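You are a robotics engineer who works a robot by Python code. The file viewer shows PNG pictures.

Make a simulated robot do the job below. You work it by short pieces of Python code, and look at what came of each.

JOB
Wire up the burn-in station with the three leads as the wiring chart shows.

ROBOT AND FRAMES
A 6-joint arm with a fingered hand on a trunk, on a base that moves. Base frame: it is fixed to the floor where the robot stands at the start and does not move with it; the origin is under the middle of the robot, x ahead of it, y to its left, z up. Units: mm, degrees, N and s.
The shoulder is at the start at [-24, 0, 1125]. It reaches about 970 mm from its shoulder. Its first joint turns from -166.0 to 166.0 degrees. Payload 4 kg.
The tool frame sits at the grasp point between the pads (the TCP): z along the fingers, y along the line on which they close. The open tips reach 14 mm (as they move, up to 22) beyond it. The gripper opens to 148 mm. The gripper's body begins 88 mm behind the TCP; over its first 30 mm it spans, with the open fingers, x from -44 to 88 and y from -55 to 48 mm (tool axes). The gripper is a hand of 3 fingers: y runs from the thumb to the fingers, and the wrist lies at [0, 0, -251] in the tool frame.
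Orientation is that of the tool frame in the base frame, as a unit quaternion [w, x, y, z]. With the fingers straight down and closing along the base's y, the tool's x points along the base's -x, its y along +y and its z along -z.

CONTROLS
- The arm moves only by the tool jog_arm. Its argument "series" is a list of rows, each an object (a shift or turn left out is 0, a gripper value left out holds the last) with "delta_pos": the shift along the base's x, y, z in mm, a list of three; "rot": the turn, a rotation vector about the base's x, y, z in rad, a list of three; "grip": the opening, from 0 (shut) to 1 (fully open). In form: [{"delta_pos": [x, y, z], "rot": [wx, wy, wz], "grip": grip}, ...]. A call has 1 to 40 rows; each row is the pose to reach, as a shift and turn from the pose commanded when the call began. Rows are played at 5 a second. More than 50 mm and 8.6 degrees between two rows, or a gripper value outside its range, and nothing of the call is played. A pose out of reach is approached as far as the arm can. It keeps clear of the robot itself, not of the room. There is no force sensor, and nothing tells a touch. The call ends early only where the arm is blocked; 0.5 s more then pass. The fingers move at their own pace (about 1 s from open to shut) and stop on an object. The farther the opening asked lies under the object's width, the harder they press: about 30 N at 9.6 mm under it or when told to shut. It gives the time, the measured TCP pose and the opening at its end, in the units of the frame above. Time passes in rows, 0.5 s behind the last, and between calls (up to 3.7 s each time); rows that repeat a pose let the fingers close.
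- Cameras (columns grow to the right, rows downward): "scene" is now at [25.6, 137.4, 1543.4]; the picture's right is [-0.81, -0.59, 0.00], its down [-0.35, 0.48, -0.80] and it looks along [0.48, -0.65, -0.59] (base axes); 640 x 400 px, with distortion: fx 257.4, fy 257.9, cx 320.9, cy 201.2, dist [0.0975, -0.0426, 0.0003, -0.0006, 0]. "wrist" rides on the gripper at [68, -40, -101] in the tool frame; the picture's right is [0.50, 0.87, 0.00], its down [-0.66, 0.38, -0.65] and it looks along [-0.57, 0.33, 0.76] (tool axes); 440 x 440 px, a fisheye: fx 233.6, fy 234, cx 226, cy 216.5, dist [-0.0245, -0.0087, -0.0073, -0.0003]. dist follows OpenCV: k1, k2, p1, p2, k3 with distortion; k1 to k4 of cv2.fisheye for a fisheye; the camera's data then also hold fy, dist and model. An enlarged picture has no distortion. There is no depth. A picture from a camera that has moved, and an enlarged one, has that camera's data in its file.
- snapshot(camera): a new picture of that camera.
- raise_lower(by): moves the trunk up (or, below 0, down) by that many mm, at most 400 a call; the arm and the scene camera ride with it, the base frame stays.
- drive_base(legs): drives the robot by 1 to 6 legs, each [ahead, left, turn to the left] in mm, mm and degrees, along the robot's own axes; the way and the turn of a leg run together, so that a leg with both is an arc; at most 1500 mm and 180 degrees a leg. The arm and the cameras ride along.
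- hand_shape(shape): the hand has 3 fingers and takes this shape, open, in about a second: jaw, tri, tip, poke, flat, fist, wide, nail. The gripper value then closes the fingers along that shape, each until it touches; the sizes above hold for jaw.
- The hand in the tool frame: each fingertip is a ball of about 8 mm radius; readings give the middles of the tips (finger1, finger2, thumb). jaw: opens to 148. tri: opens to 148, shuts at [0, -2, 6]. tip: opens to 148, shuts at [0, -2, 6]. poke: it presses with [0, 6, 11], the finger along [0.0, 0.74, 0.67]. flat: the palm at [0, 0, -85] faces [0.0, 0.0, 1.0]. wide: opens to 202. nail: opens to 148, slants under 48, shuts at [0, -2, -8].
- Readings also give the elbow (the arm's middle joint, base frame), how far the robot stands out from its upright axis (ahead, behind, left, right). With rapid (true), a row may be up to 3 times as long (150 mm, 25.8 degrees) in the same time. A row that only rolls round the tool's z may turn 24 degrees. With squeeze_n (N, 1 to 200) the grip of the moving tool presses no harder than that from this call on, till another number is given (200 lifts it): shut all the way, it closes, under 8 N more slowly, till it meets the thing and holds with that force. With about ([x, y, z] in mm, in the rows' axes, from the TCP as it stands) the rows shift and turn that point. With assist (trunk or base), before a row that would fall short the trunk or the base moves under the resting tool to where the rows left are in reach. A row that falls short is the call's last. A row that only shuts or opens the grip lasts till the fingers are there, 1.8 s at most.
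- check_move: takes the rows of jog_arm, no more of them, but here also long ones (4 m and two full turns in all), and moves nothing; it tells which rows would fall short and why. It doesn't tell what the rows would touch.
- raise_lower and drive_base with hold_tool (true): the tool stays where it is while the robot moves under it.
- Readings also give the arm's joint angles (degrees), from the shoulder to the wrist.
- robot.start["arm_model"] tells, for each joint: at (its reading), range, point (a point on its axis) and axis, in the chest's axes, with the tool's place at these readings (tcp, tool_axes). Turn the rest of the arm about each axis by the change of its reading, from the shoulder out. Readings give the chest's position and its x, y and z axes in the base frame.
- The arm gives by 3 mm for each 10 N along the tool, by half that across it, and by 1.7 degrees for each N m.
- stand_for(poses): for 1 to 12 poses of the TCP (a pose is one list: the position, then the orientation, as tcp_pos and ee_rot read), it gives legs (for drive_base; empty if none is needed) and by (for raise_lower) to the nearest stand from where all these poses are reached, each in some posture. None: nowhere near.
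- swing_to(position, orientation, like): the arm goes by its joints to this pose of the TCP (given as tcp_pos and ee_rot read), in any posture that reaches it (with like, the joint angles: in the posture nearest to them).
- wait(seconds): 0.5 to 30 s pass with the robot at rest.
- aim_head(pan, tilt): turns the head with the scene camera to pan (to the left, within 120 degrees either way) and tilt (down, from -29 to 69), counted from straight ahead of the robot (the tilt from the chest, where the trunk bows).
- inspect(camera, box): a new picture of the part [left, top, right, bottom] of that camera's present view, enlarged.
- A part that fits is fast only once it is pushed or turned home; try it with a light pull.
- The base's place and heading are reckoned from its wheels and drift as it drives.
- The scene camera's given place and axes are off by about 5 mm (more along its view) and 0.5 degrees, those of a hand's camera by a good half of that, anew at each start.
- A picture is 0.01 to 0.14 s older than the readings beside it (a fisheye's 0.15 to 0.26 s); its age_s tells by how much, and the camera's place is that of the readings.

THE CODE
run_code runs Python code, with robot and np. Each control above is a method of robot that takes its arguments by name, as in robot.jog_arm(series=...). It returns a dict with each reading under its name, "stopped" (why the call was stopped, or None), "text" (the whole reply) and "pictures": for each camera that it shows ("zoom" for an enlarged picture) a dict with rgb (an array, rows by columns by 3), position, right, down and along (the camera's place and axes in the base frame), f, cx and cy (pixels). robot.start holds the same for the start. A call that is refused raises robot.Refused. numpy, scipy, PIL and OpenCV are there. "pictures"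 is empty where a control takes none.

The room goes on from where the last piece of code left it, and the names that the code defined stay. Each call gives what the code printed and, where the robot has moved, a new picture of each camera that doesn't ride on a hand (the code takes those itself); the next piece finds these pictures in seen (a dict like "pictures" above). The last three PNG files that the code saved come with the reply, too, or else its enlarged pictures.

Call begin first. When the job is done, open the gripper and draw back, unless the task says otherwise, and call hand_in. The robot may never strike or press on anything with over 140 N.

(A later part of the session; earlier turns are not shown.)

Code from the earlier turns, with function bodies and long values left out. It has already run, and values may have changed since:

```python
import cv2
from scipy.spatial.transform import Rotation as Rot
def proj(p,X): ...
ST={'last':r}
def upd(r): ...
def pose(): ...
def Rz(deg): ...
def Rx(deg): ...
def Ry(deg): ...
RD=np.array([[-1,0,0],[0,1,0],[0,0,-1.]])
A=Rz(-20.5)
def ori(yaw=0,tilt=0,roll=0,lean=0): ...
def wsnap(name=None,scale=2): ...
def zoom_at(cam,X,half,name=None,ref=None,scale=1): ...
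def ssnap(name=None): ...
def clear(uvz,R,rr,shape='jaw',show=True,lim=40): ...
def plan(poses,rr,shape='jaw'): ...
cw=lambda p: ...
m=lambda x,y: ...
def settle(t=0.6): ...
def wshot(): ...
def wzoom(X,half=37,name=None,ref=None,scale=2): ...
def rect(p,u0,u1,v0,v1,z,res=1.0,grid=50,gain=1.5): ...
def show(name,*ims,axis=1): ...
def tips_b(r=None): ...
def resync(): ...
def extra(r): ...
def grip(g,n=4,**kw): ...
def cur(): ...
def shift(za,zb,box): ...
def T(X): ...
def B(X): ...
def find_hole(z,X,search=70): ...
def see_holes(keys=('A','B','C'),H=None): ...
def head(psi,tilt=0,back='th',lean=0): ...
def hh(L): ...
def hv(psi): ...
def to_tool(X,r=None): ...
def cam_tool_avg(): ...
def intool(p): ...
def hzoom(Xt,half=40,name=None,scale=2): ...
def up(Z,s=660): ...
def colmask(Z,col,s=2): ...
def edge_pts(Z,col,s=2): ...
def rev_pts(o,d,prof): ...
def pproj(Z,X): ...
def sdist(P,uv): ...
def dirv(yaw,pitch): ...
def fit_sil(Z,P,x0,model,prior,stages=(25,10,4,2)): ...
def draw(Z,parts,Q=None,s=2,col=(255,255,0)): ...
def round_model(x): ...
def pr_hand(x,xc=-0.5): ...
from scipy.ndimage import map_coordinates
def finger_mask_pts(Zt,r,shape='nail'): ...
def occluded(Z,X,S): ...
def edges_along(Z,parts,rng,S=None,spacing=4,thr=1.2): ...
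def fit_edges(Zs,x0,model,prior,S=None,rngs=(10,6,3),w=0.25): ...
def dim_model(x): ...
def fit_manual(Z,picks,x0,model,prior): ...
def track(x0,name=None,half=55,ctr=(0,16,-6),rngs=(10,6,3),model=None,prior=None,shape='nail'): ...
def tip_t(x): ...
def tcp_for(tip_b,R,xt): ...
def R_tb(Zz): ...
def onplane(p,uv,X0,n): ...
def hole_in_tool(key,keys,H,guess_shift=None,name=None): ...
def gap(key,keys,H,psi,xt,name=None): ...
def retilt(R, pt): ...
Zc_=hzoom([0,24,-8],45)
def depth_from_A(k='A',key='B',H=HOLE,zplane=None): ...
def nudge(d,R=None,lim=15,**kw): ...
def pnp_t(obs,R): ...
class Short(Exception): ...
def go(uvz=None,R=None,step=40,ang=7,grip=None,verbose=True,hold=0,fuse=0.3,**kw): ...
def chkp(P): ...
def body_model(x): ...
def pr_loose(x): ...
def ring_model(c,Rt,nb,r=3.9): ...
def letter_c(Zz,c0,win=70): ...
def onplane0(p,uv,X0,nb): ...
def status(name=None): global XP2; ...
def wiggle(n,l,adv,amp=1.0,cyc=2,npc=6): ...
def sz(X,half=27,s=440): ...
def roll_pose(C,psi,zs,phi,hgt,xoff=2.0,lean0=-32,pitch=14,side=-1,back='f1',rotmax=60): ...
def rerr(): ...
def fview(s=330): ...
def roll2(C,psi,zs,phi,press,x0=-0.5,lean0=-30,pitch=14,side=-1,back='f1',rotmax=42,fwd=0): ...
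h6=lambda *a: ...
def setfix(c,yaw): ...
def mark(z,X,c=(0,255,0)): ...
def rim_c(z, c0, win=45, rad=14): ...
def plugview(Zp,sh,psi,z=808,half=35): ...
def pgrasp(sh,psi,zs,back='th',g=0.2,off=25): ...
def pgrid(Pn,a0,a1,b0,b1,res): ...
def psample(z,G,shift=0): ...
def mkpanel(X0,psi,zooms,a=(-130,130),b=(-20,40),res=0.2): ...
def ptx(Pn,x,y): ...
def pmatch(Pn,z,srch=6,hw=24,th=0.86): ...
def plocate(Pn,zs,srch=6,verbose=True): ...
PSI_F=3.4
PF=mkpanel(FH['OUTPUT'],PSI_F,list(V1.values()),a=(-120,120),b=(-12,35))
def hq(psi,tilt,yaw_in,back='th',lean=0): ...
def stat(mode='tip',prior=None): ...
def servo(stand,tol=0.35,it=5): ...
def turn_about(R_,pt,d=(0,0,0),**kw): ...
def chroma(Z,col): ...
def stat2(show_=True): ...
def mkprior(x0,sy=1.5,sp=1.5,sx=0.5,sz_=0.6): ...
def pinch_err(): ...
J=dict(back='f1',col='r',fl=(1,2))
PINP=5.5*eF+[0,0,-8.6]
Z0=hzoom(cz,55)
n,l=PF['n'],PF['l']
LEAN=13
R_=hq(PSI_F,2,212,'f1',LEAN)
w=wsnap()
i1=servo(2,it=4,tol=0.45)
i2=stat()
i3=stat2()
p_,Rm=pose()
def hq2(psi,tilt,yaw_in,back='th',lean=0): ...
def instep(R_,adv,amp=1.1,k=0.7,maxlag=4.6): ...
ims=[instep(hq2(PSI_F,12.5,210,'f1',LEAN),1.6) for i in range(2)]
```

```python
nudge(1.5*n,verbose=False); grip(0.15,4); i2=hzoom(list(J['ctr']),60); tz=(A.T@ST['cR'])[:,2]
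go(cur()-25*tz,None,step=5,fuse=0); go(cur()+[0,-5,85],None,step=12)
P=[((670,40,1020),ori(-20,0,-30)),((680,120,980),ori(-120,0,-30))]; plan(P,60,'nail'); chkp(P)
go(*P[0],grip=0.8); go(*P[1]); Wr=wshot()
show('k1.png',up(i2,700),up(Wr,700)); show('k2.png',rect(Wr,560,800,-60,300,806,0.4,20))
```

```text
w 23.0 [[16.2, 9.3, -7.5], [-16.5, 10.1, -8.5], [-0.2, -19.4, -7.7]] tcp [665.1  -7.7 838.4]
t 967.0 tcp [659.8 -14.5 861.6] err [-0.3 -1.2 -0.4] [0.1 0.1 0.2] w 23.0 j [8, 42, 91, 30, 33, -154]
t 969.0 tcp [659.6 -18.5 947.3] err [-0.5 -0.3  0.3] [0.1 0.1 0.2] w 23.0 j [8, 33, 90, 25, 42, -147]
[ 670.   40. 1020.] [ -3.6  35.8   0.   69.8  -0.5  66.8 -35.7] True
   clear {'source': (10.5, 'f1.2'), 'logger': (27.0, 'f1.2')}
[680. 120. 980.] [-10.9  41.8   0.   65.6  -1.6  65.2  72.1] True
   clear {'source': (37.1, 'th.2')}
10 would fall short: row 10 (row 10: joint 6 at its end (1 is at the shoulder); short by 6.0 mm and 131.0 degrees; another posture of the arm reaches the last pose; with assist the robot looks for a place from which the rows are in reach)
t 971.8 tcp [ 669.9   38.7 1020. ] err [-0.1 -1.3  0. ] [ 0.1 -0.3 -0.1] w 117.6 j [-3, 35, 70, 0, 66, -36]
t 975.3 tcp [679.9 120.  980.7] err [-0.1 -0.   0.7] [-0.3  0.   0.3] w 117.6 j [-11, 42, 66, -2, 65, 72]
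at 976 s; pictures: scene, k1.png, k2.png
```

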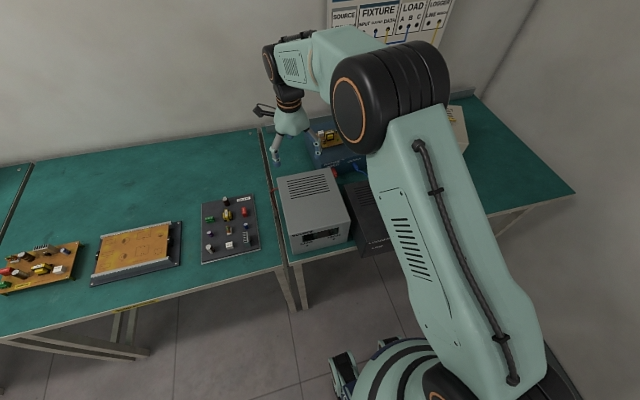

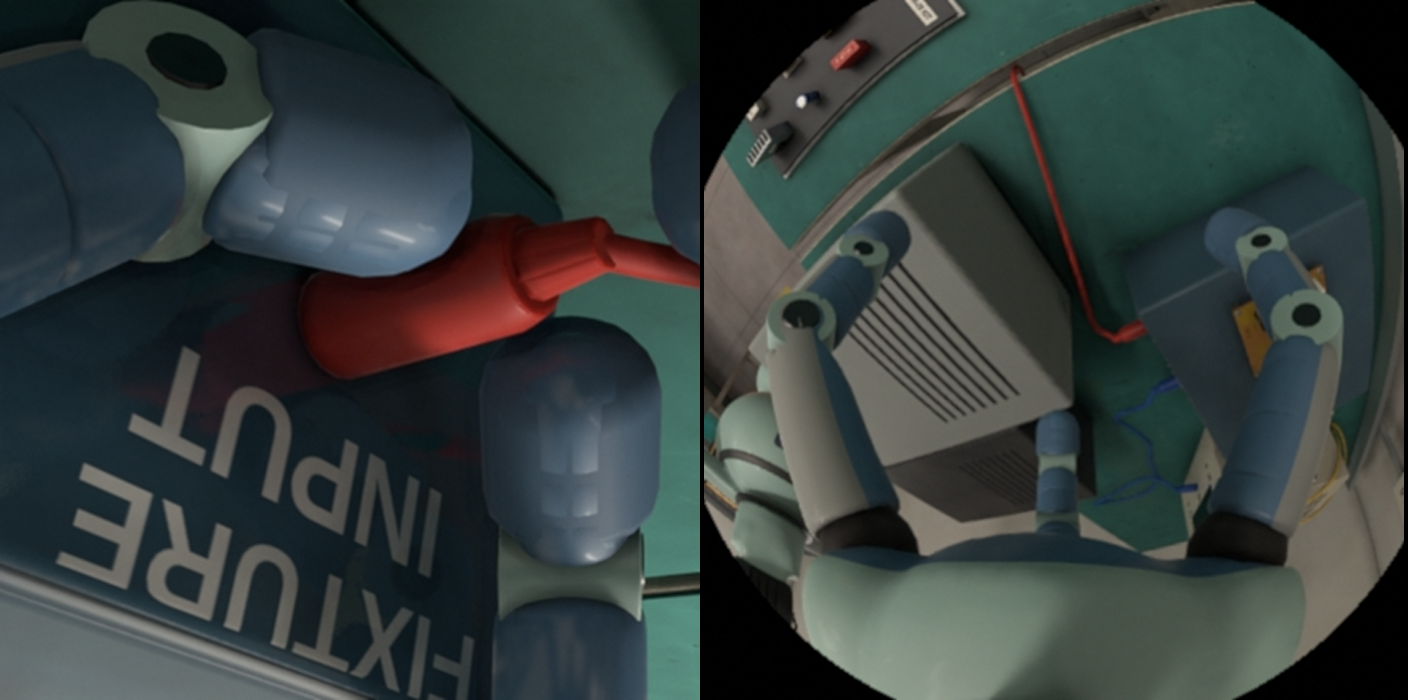

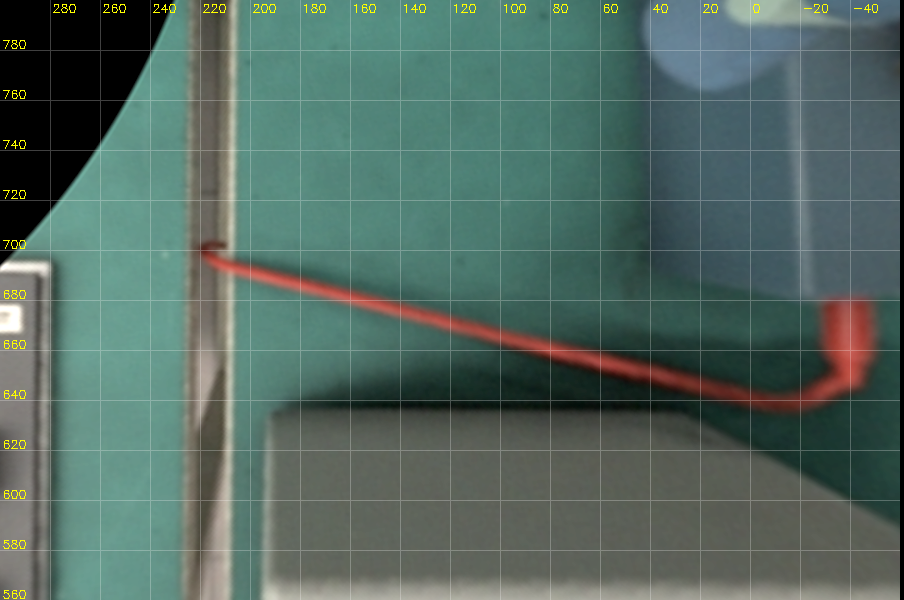

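```python
Za=wzoom([685,175,808],55,None,Wr); Za2=wzoom([660,70,825],55,None,Wr)
P=[((715,165,900),ori(-185,0,-30))]; plan(P,50,'nail')
if chkp(P): go(*P[0],grip=0.5)
Wr2=wshot(); Zb=wzoom([685,175,808],60,None,Wr2); Zb2=wzoom([660,70,825],55,None,Wr2)
def cord_mask(z,col='r',th=110): return chroma(z,col)['rgb'][...,0]>th+20
def cord_fit(views,v,u0,z0,col='r'):
    # cord crossing the plane v=const: best (u,z) by agreement of the masks' centre lines
    U,Zz=np.meshgrid(np.arange(u0-20,u0+20,0.2),np.arange(z0-25,z0+25,0.2)); X=np.c_[U.ravel(),np.full(U.size,v),Zz.ravel()]; sc=np.ones(U.size)
    for z in views:
        D=cv2.GaussianBlur(cv2.distanceTransform(cord_mask(z,col).astype(np.uint8),cv2.DIST_L2,5),(0,0),1); uv=proj(z,B(X)); sc*=map_coordinates(D,[uv[:,1],uv[:,0]],order=1,cval=0)
    return X[sc.argmax()],sc.max()
for v in (130,150,170,185,195,200,205,210,215): print(cord_fit([Za,Zb],v,685,812))
show('k1.png',up(Za,660),up(Zb,660),up(Wr2,660))
```

```text
[715. 165. 900.] [-13.9  56.    0.   51.1  -2.   65.5 140.2] True
   clear {'source': (4.3, 'f2.1')}
4 every row is in reach
t 978.2 tcp [715.8 164.1 899.1] err [ 0.8 -0.9 -0.9] [-0.2 -0.1 -0. ] w 72.8 j [-14, 56, 51, -2, 66, 140]
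(array([675.2, 130. , 817.4]), np.float64(23.280273466754352))
(array([680. , 150. , 814.6]), np.float64(23.82204099318278))
(array([684.8, 170. , 812.2]), np.float64(24.666925217959488))
(array([688.6, 185. , 810.6]), np.float64(27.23857625112032))
(array([690.8, 195. , 808.2]), np.float64(28.553371798471744))
(array([692. , 200. , 806.8]), np.float64(28.479059137089962))
(array([692.8, 205. , 803.8]), np.float64(33.330547048150265))
(array([693.6, 210. , 800.6]), np.float64(29.015884269565277))
(array([695. , 215. , 793.4]), np.float64(31.05863737746199))
at 979 s; pictures: scene, k1.png
```

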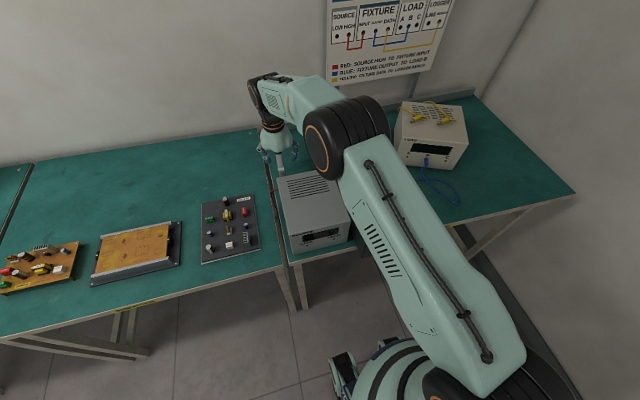

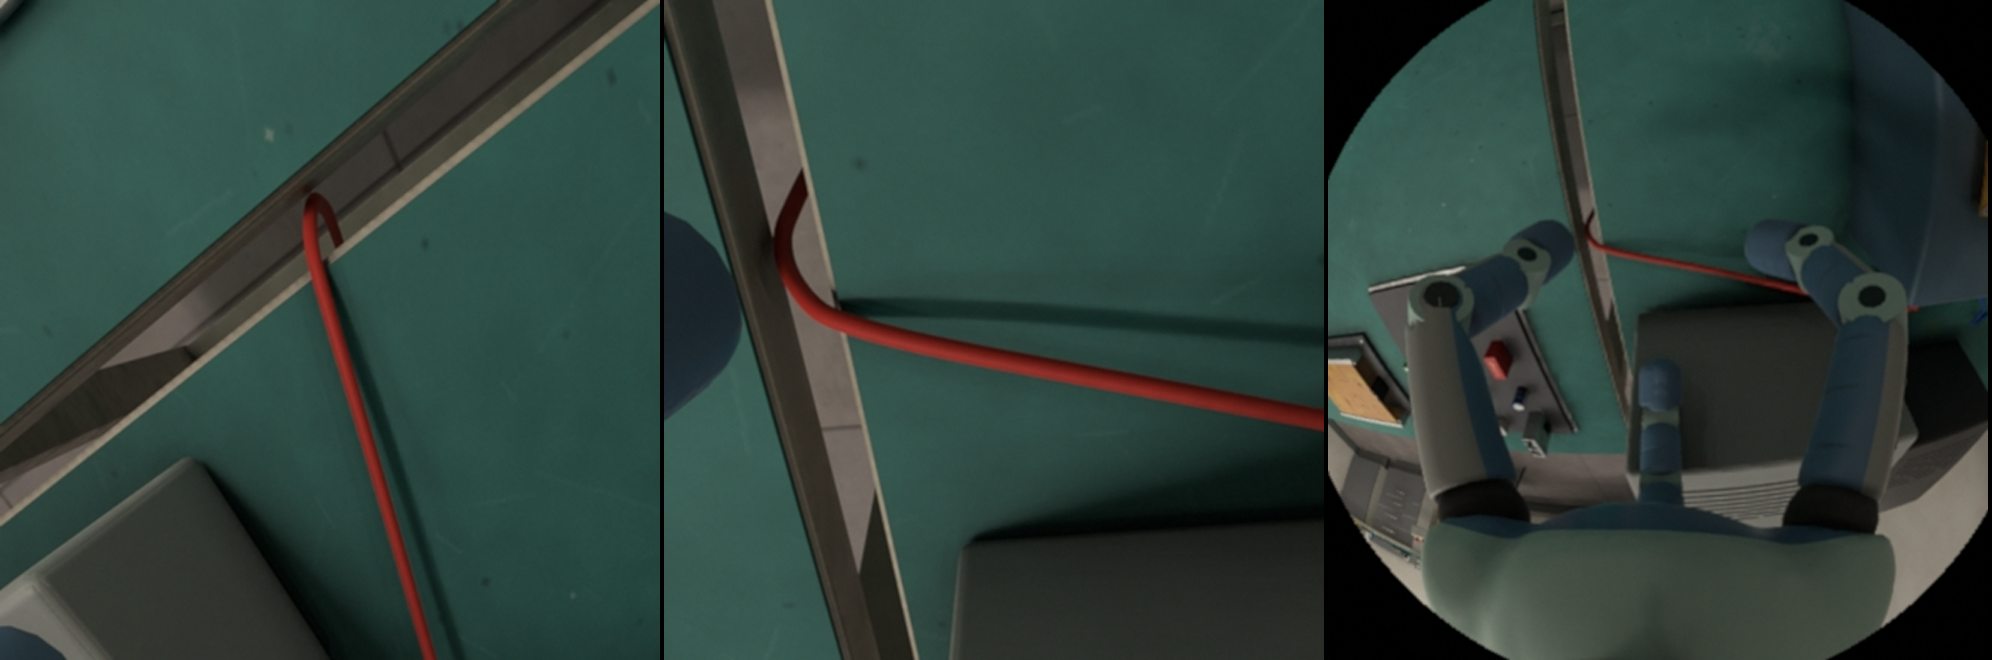

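```python
go((715,170,975),None,step=25)
Rc=head(-14); TIP=np.array([0,0,6.])
c0=np.array([691,196,809.8]); a=tcp_for(c0+3.0*hv(-14),Rc,TIP)
WP=[((690,186,850),0),((686,150,945),15),((676,80,1005),30),((662,0,1025),42),((652,-70,1005),50),((644,-130,960),55),((640,-160,920),55)]
def haulR(le): return head(-8,0,'th',le)
print((A.T@haulR(40))[:,2])
P=[((715,185,975),head(-120)),((705,195,940),Rc),(a+[0,0,45],Rc),(a,Rc)]+[(tcp_for(p,haulR(le),TIP),haulR(le)) for p,le in WP]
plan(P,20,'jaw'); chkp(P)
```

```text
t 980.0 tcp [716.1 170.9 977.4] err [1.1 0.9 2.4] [-0.2 -0.1  0.3] w 72.8 j [-15, 52, 47, -2, 74, 141]
[ 0.1  0.6 -0.8]
[715. 185. 975.] [-15.8  52.8   0.   44.9  -2.1  74.9 136.8] True
   clear {}
[705. 195. 940.] [-16.8  53.    0.   50.6  -2.3  69.2  32. ] True
   clear {'source': (34.2, 'th.1')}
[693.9 195.3 860.8] [-16.8  56.8   0.   56.6  -2.5  59.3  32.5] True
   clear {'source': (12.8, 'th.0'), 'kit': (36.2, 'f1.1')}
[693.9 195.3 815.8] [-16.7  61.1   0.   55.6  -2.6  56.   32.5] True
   clear {'source': (10.9, 'palm'), 'kit': (19.8, 'f1.1'), 'table': (-1.0, 'f1.2')}
[690. 186. 856.] [-16.1  56.    0.   59.2  -2.5  57.6  25.9] True
   clear {'source': (-0.2, 'th.0'), 'kit': (19.8, 'f1.1'), 'table': (-1.0, 'f1.2')}
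[685.8 148.5 950.8] [-7.6 42.7  0.  70.4 16.2 56.3  7.4] True
   clear {'source': (-2.9, 'th.0'), 'kit': (39.3, 'f1.1'), 'table': (39.2, 'f1.2')}
[ 675.6   77.  1010.2] [  4.8  36.5   0.   76.1  35.   62.6 -13.5] True
   clear {'source': (23.5, 'th.2')}
[ 661.4   -4.  1029.5] [ 16.9  37.9   0.   76.1  46.2  73.1 -28.2] True
   clear {}
[ 651.4  -74.6 1008.9] [ 25.6  44.9   0.   71.5  51.   81.8 -36.9] True
   clear {}
[ 643.3 -134.9  963.4] [ 31.5  54.8   0.   63.2  52.5  88.  -41.8] True
   clear {}
[ 639.3 -164.9  923.4] [ 33.7  61.1   0.   57.5  51.6  89.2 -43.4] True
   clear {'logger': (33.4, 'th.1'), 'load': (35.2, 'palm')}
18 every row is in reach
at 980 s; pictures: scene
```

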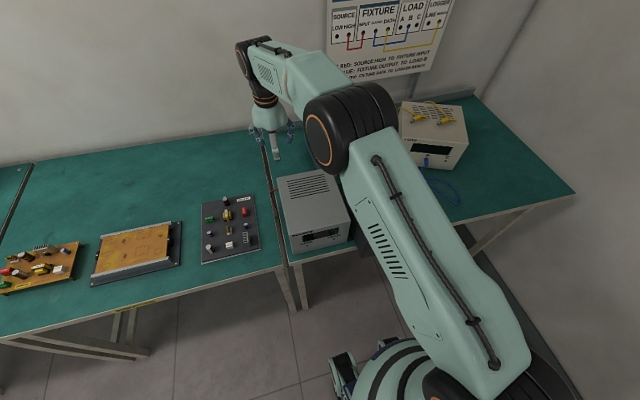

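```python
go(*P[0],grip=0.17); go(*P[1]); upd(robot.hand_shape(shape='jaw')) if False else None
go((740,215,985),Rc,step=25); upd(robot.hand_shape(shape='jaw')); resync(); go(None,None,grip=0.17,hold=5)
go(*P[1],step=20); go(*P[2],step=15); go(a+[0,0,12],Rc,step=8,hold=1); settle(); print(tips_b())
Z0=hzoom([0,0,10],55); w=wshot(); Zc_=wzoom(c0,50,None,w)
print(cord_fit([Za,Zb,Zc_],190,690,810))
show('k1.png',up(Z0,700),up(w,700))
```

```text
t 980.7 tcp [716.3 184.8 975.3] err [ 1.3 -0.2  0.3] [-0.  -0.2  0.1] w 49.5 j [-16, 53, 45, -2, 75, 137]
t 984.6 tcp [705.  194.1 938.5] err [ 0.  -0.9 -1.5] [ 0.  -0.2  0.2] w 25.4 j [-17, 53, 52, -2, 68, 32]
SHORT/STOPPED None [736.1 213.7 983.4]
  !! out of reach, approached as far as the arm can: row 3 (row 3: the arm is stretched; short by 4.0 mm and 0.0 degrees)
Traceback (most recent call last):
  File "code165", line 2, in <module>
    go((740,215,985),Rc,step=25); upd(robot.hand_shape(shape='jaw')); resync(); go(None,None,grip=0.17,hold=5)
    ~~^^^^^^^^^^^^^^^^^^^^^^^^^^
  File "code60", line 15, in go
    resync(); print('SHORT/STOPPED',r['stopped'],T(pm)); extra(r); raise Short()
                                                                   ^^^^^^^^^^^^^
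Short
at 986 s; pictures: scene
```

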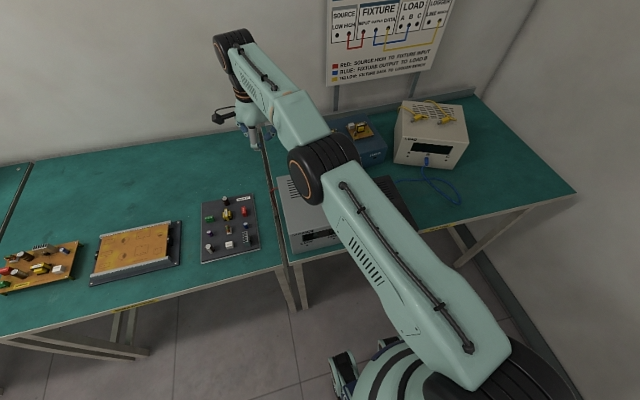

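```python
go((705,195,975),Rc,step=15); upd(robot.hand_shape(shape='jaw')); resync(); go(None,Rc,grip=0.17,hold=5)
go(*P[1],step=20); go(*P[2],step=15); go(a+[0,0,14],Rc,step=8,hold=1); settle(); print(tips_b())
Z0=hzoom([0,0,10],55); w=wshot(); Zc_=wzoom(c0,50,None,w)
print(cord_fit([Za,Zb,Zc_],190,690,810))
show('k1.png',up(Z0,700),up(w,700))
```

```text
t 986.6 tcp [705.3 195.7 972.9] err [ 0.3  0.7 -2.1] [0. 0. 0.] w 25.4 j [-17, 51, 49, -2, 73, 32]
t 989.3 tcp [705.4 195.7 972.9] err [0. 0. 0.] [ 0.1  0.1 -0.4] w 50.8 j [-17, 51, 48, -2, 73, 32]
t 990.4 tcp [704.4 195.8 939.9] err [-0.6  0.8 -0.1] [ 0.1  0.1 -0.5] w 25.2 j [-17, 53, 50, -2, 70, 32]
t 992.0 tcp [692.8 193.1 860.6] err [-1.1 -2.2 -0.2] [0. 0. 0.] w 23.7 j [-17, 56, 57, -2, 60, 32]
t 993.4 tcp [692.8 194.1 830.2] err [-1.1 -1.2  0.4] [0. 0. 0.] w 23.7 j [-17, 59, 56, -3, 57, 32]
[[706.9 209.1 824.5]
 [698.2 173.6 824. ]
 [673.4 200.  824.6]]
(array([688.8, 190. , 807.4]), np.float64(261.7530840114223))
at 995 s; pictures: scene, k1.png
```

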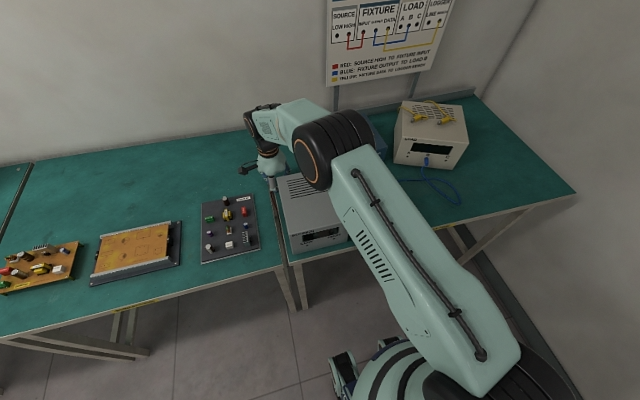

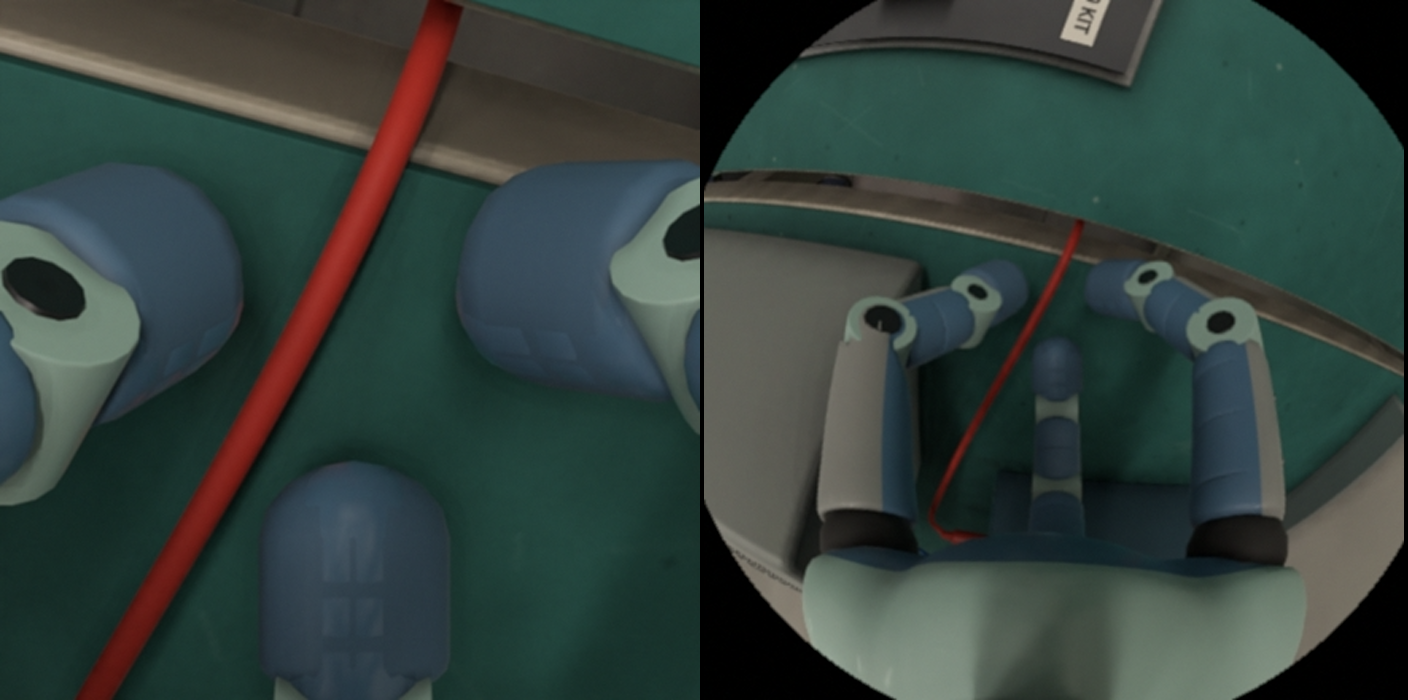

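```python
c0=np.array([689.3,192,809.3]); a=tcp_for(c0+2.5*hv(-14),Rc,TIP)
r=go(a,Rc,step=4,hold=2,fuse=0); settle(); print(tips_b()); Z0=hzoom([0,0,10],45)
grip(0,7,squeeze_n=8); Z1=hzoom([0,0,10],45)
go(cur()+[3,-4,25],Rc,step=5,fuse=0); r=settle(); print(r['fingertips']); Z2=hzoom([0,0,10],45); w=wsnap()
show('k1.png',up(Z0,600),up(Z1,600),up(Z2,600)); show('k2.png',up(w,700))
```

```text
t 995.9 tcp [692.  191.9 815.8] err [0.2 0.5 0.5] [0. 0. 0.] w 23.7 j [-16, 60, 56, -2, 56, 32]
[[706.  206.9 810.1]
 [697.3 171.5 809.6]
 [672.5 197.8 810.2]]
w 0.1 [[9.3, 5.2, 7.7], [-9.0, 3.9, 8.1], [0.5, -8.4, 7.7]] tcp [694.5 191.7 817.6]
t 1000.3 tcp [696.  187.4 840.4] err [ 1.3 -0.   0.1] [0. 0. 0.] w 0.1 j [-16, 58, 56, -2, 58, 32]
[[8.6, 3.7, 7.9], [-8.3, 7.1, 7.8], [0.5, -8.4, 7.7]]
at 1001 s; pictures: scene, k1.png, k2.png
```

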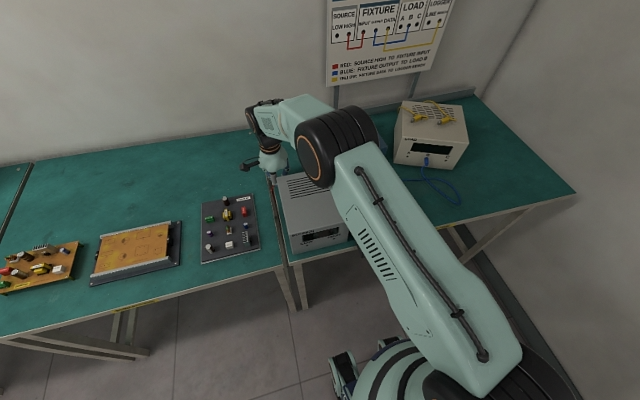

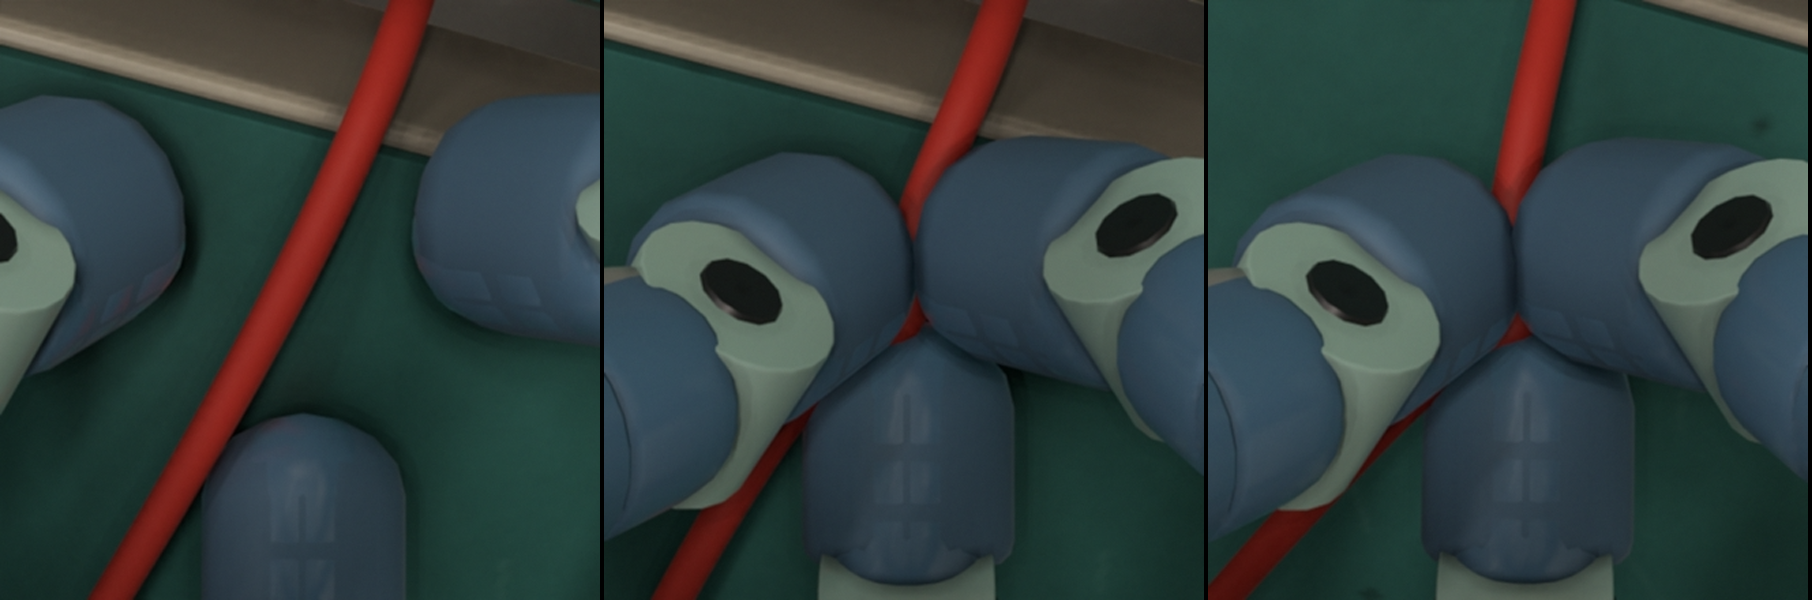

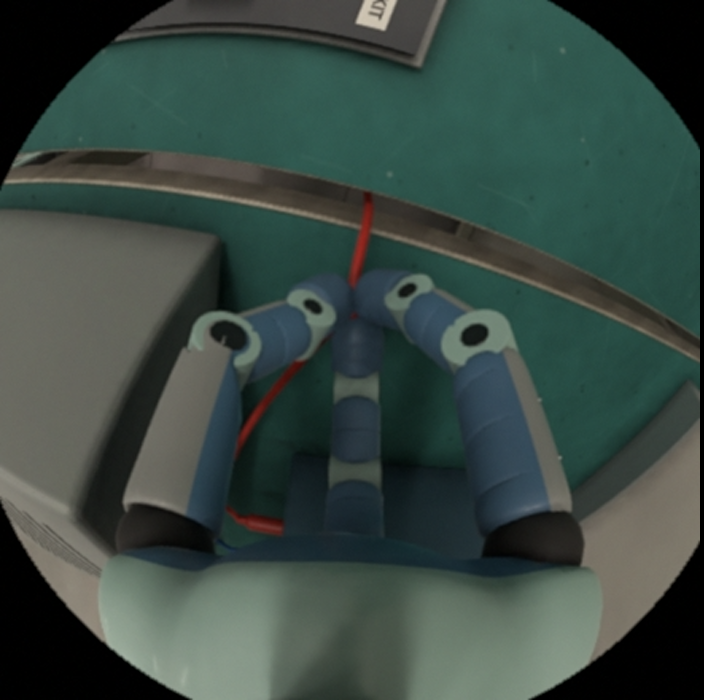

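```python
WP=[((698,178,870),0),((697,148,940),8),((688,85,1000),20),((678,40,1015),28)]
for p,le in WP: go(tcp_for(p,haulR(le),TIP),haulR(le),step=8,ang=3)
w=wshot(); Sx=ssnap(); Zs=zoom_at('scene',[680,110,900],75,None,Sx)
show('k1.png',up(w,640),up(Zs,1024))
```

```text
t 1002.5 tcp [699.8 176.2 876.4] err [ 1.8 -1.8  0.4] [ 0.1 -0.1  0.1] w 0.1 j [-15, 55, 57, -2, 61, 25]
t 1005.1 tcp [697.3 147.9 946.2] err [0.4 0.8 0.3] [-0.  -0.1  0.1] w 0.1 j [-10, 46, 64, 7, 61, 15]
t 1007.8 tcp [ 687.8   84.1 1007.2] err [0.  1.1 1.6] [-0.1  0.1 -0.2] w 0.1 j [0, 38, 70, 22, 63, -2]
t 1009.9 tcp [ 679.3   37.9 1022. ] err [1.7 0.7 1.7] [ 0.1 -0.1 -0.1] w 0.1 j [8, 36, 73, 32, 66, -14]
at 1011 s; pictures: scene, k1.png
```

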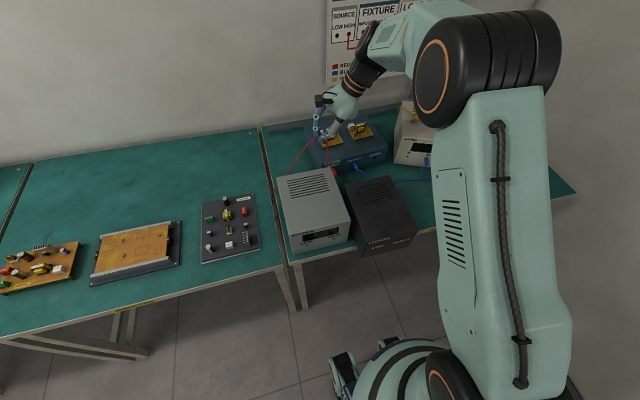

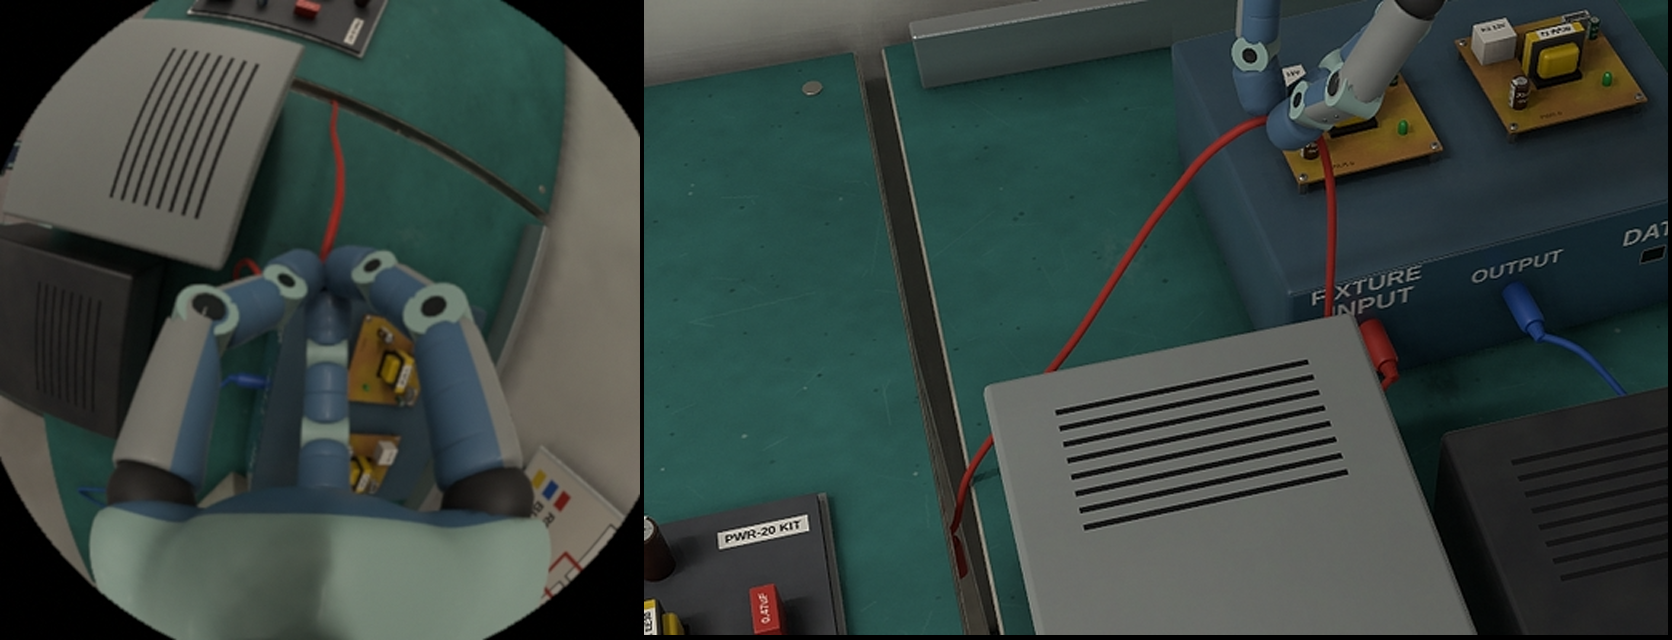

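```python
ims=[]
for p,le in [((672,10,1022),32),((667,-20,1021),36),((662,-50,1014),42)]:
    go(tcp_for(p,haulR(le),TIP),haulR(le),step=5,ang=2); settle(); ims.append(up(zoom_at('scene',[680,110,900],75,None,Sx),900))
w=wshot(); Zq=wzoom([680,190,810],40,None,w)
show('k1.png',np.hstack(ims[:2]),np.hstack([ims[2],up(Zq,562)[:ims[2].shape[0]]]),axis=0)
```

```text
t 1012.3 tcp [ 671.6    7.7 1026. ] err [-0.   0.9 -1.1] [-0.2  0.1 -0.1] w 0.1 j [12, 36, 74, 36, 69, -19]
t 1014.8 tcp [ 666.6  -21.4 1024.3] err [ 0.1  2.  -1.6] [-0.1  0.3  0.2] w 0.1 j [17, 38, 73, 40, 72, -24]
t 1017.4 tcp [ 660.7  -52.8 1018.7] err [-0.8  1.2  0.2] [ 0.1 -0.1  0.4] w 0.1 j [22, 41, 72, 45, 77, -31]
at 1019 s; pictures: scene, k1.png
```

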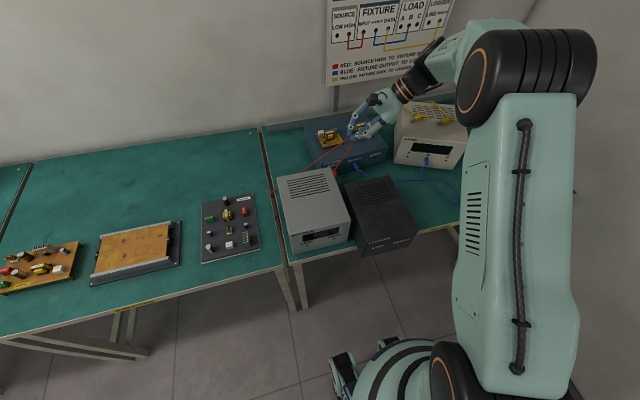

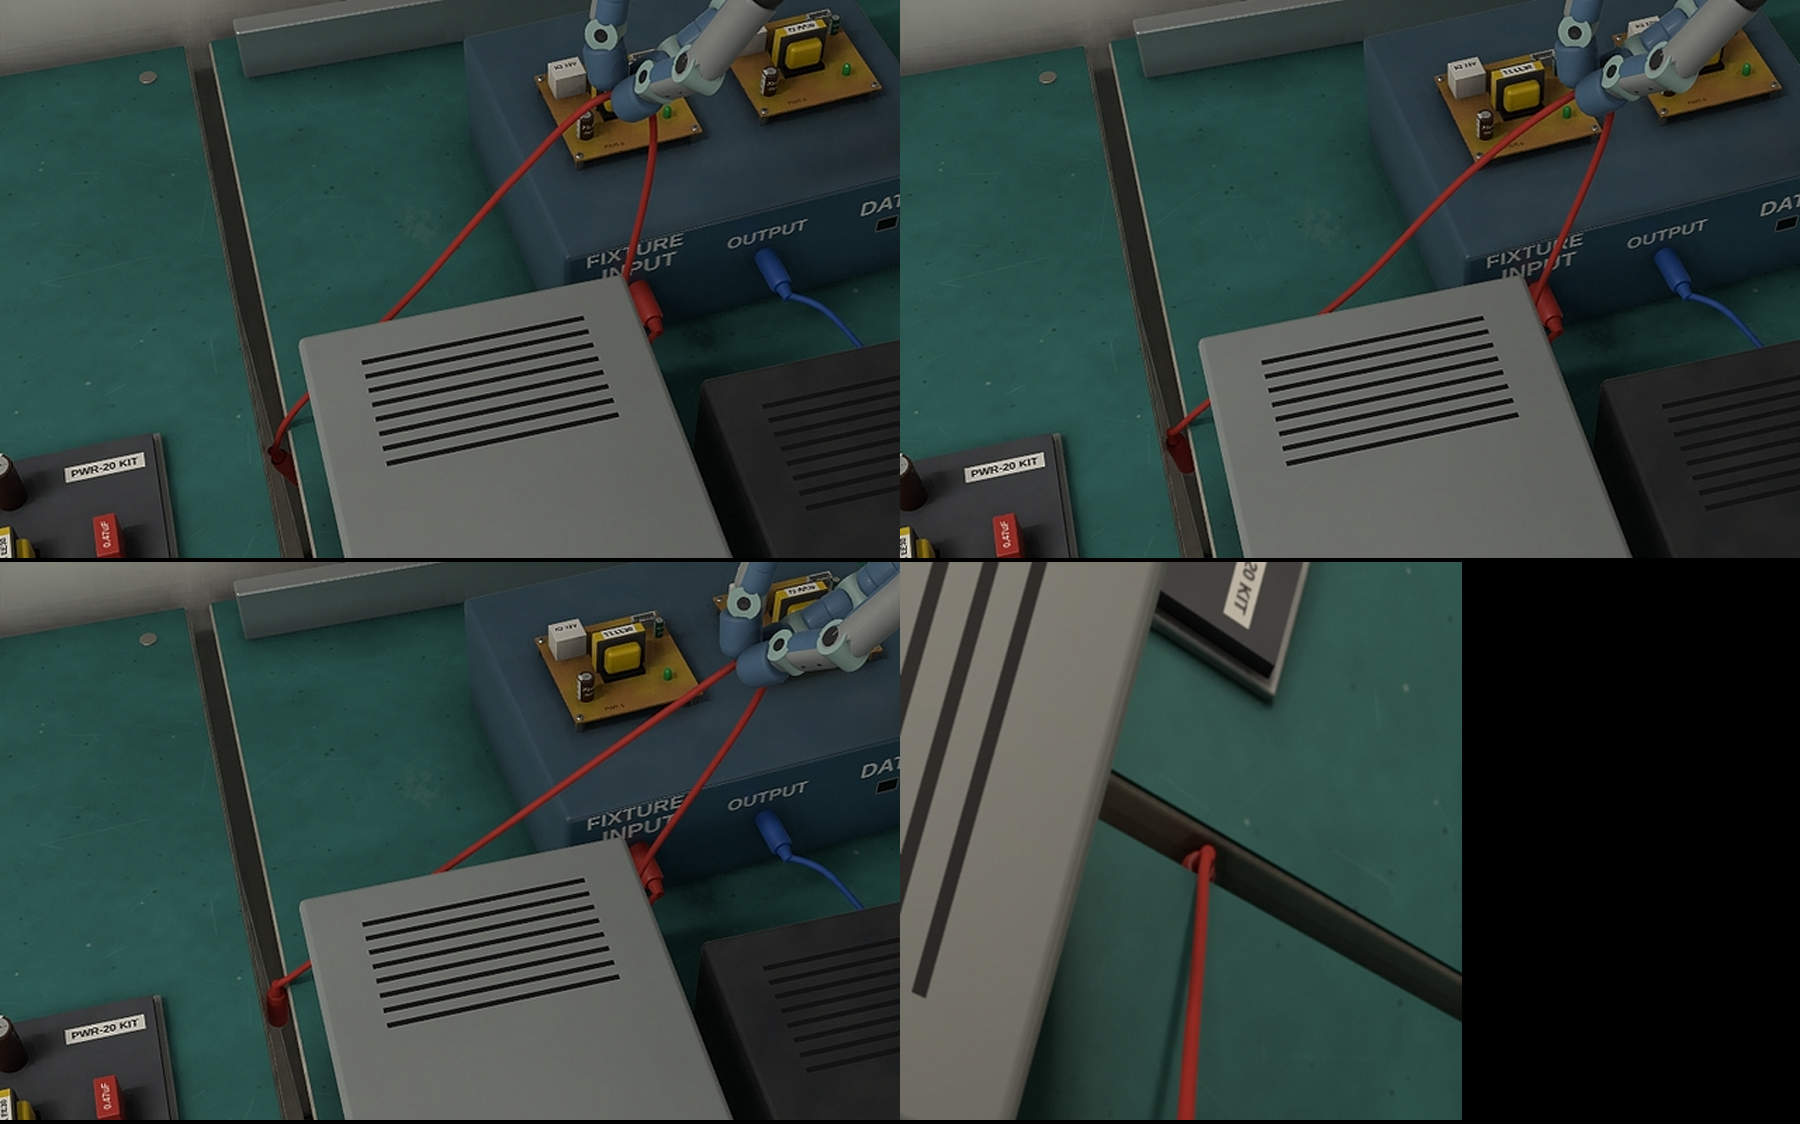

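```python
ims=[]
for p,le in [((662,-64,1016),44),((661,-79,1012),46),((660,-94,1005),48)]:
    go(tcp_for(p,haulR(le),TIP),haulR(le),step=3,ang=2); settle(); ims.append(up(zoom_at('scene',[680,90,900],80,None,Sx),900))
w=wshot(); Zq=wzoom([680,190,810],40,None,w)
show('k1.png',np.hstack(ims[:2]),np.hstack([ims[2],up(Zq,562)[:ims[2].shape[0]]]),axis=0)
```

```text
t 1020.0 tcp [ 661.9  -63.8 1017.4] err [ 0.5  4.4 -2.9] [-0.2  0.2 -0. ] w 0.1 j [23, 43, 70, 46, 79, -32]
t 1022.4 tcp [ 661.5  -86.3 1017.2] err [ 1.1 -3.1  1. ] [ 0.   0.1 -0.2] w 0.1 j [25, 45, 67, 47, 82, -33]
t 1024.9 tcp [ 658.6 -100.7 1009.8] err [-0.7 -2.3  0.8] [-0.1 -0.1 -0.1] w 0.1 j [27, 47, 66, 49, 84, -35]
at 1028 s; pictures: scene, k1.png
```

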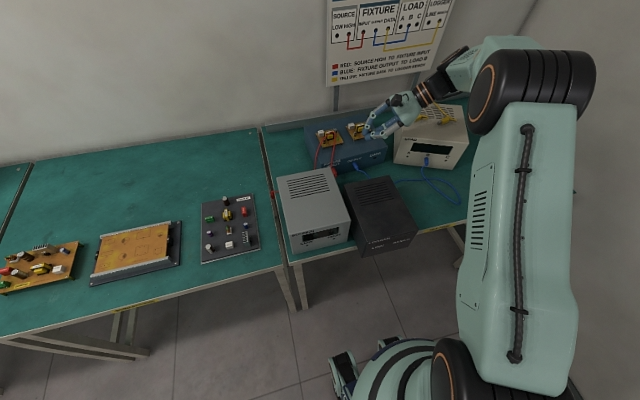

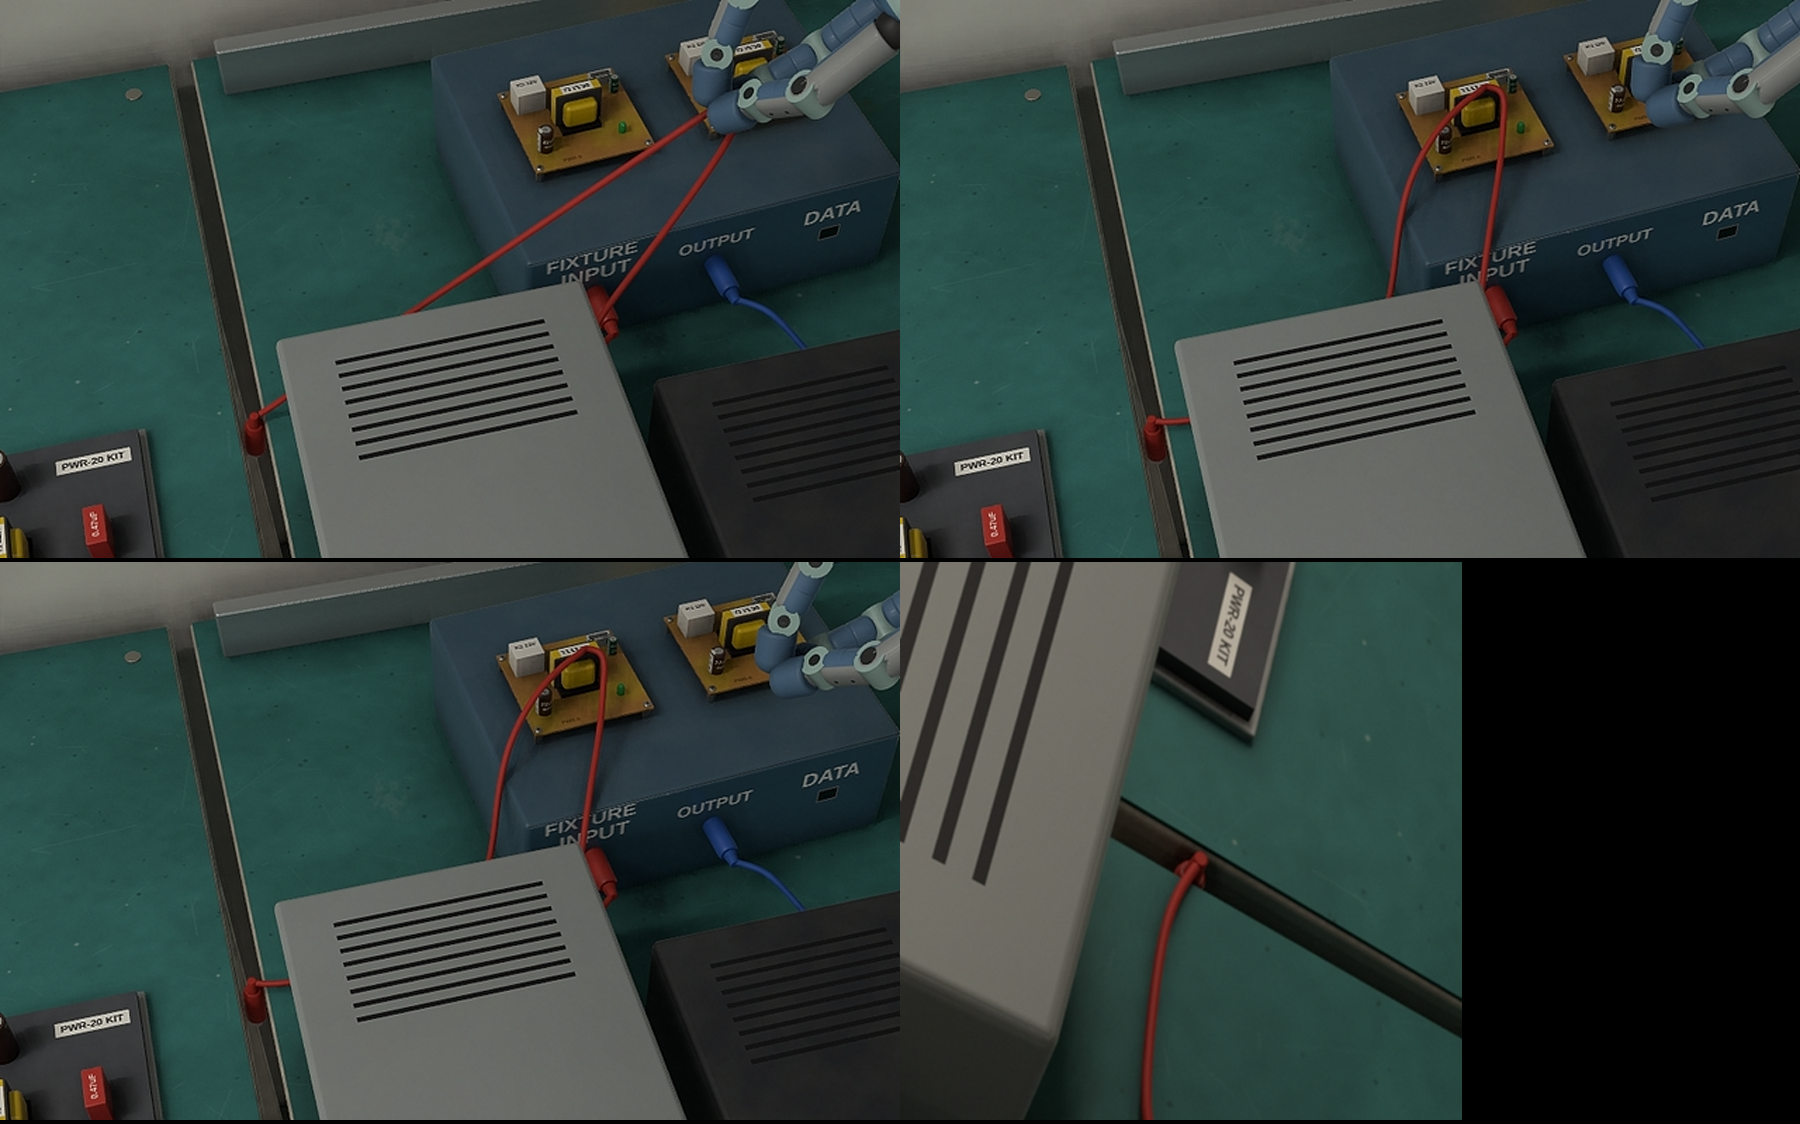

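```python
P=[((640,-80,1090),head(-8,0,'th',20)),((650,80,1090),head(-8)),((690,185,960),head(-8))]; plan(P,40,'jaw')
if chkp(P):
    go(*P[0],grip=0.5); go(*P[1]); Wa=wshot(); Za=wzoom([680,180,805],45,None,Wa); go(*P[2]); Wb=wshot(); Zb=wzoom([680,190,805],45,None,Wb)
    show('k1.png',up(Wa,660),up(Wb,660)); show('k2.png',up(Za,660),up(Zb,660))
```

```text
[ 640.  -80. 1090.] [ 17.3  29.9   0.   70.9  22.7  76.1 -15. ] True
   clear {}
[ 650.   80. 1090.] [-7.7 30.   0.  67.7 -1.1 74.6 16.5] True
   clear {}
[690. 185. 960.] [-16.2  47.7   0.   57.   -2.3  67.9  25.5] True
   clear {'source': (19.0, 'th.2')}
6 every row is in reach
t 1031.2 tcp [ 640.4  -80.9 1090.4] err [ 0.4 -0.9  0.4] [-0.1 -0.1  0.2] w 73.1 j [17, 30, 71, 23, 76, -15]
t 1032.6 tcp [ 649.3   80.2 1090.2] err [-0.7  0.2  0.2] [-0.1 -0.2  0.1] w 73.2 j [-8, 30, 68, -1, 74, 17]
t 1034.7 tcp [688.3 184.7 960.2] err [-1.7 -0.3  0.2] [ 0.  -0.2  0.2] w 73.2 j [-16, 48, 58, -2, 67, 26]
at 1035 s; pictures: scene, k1.png, k2.png
```

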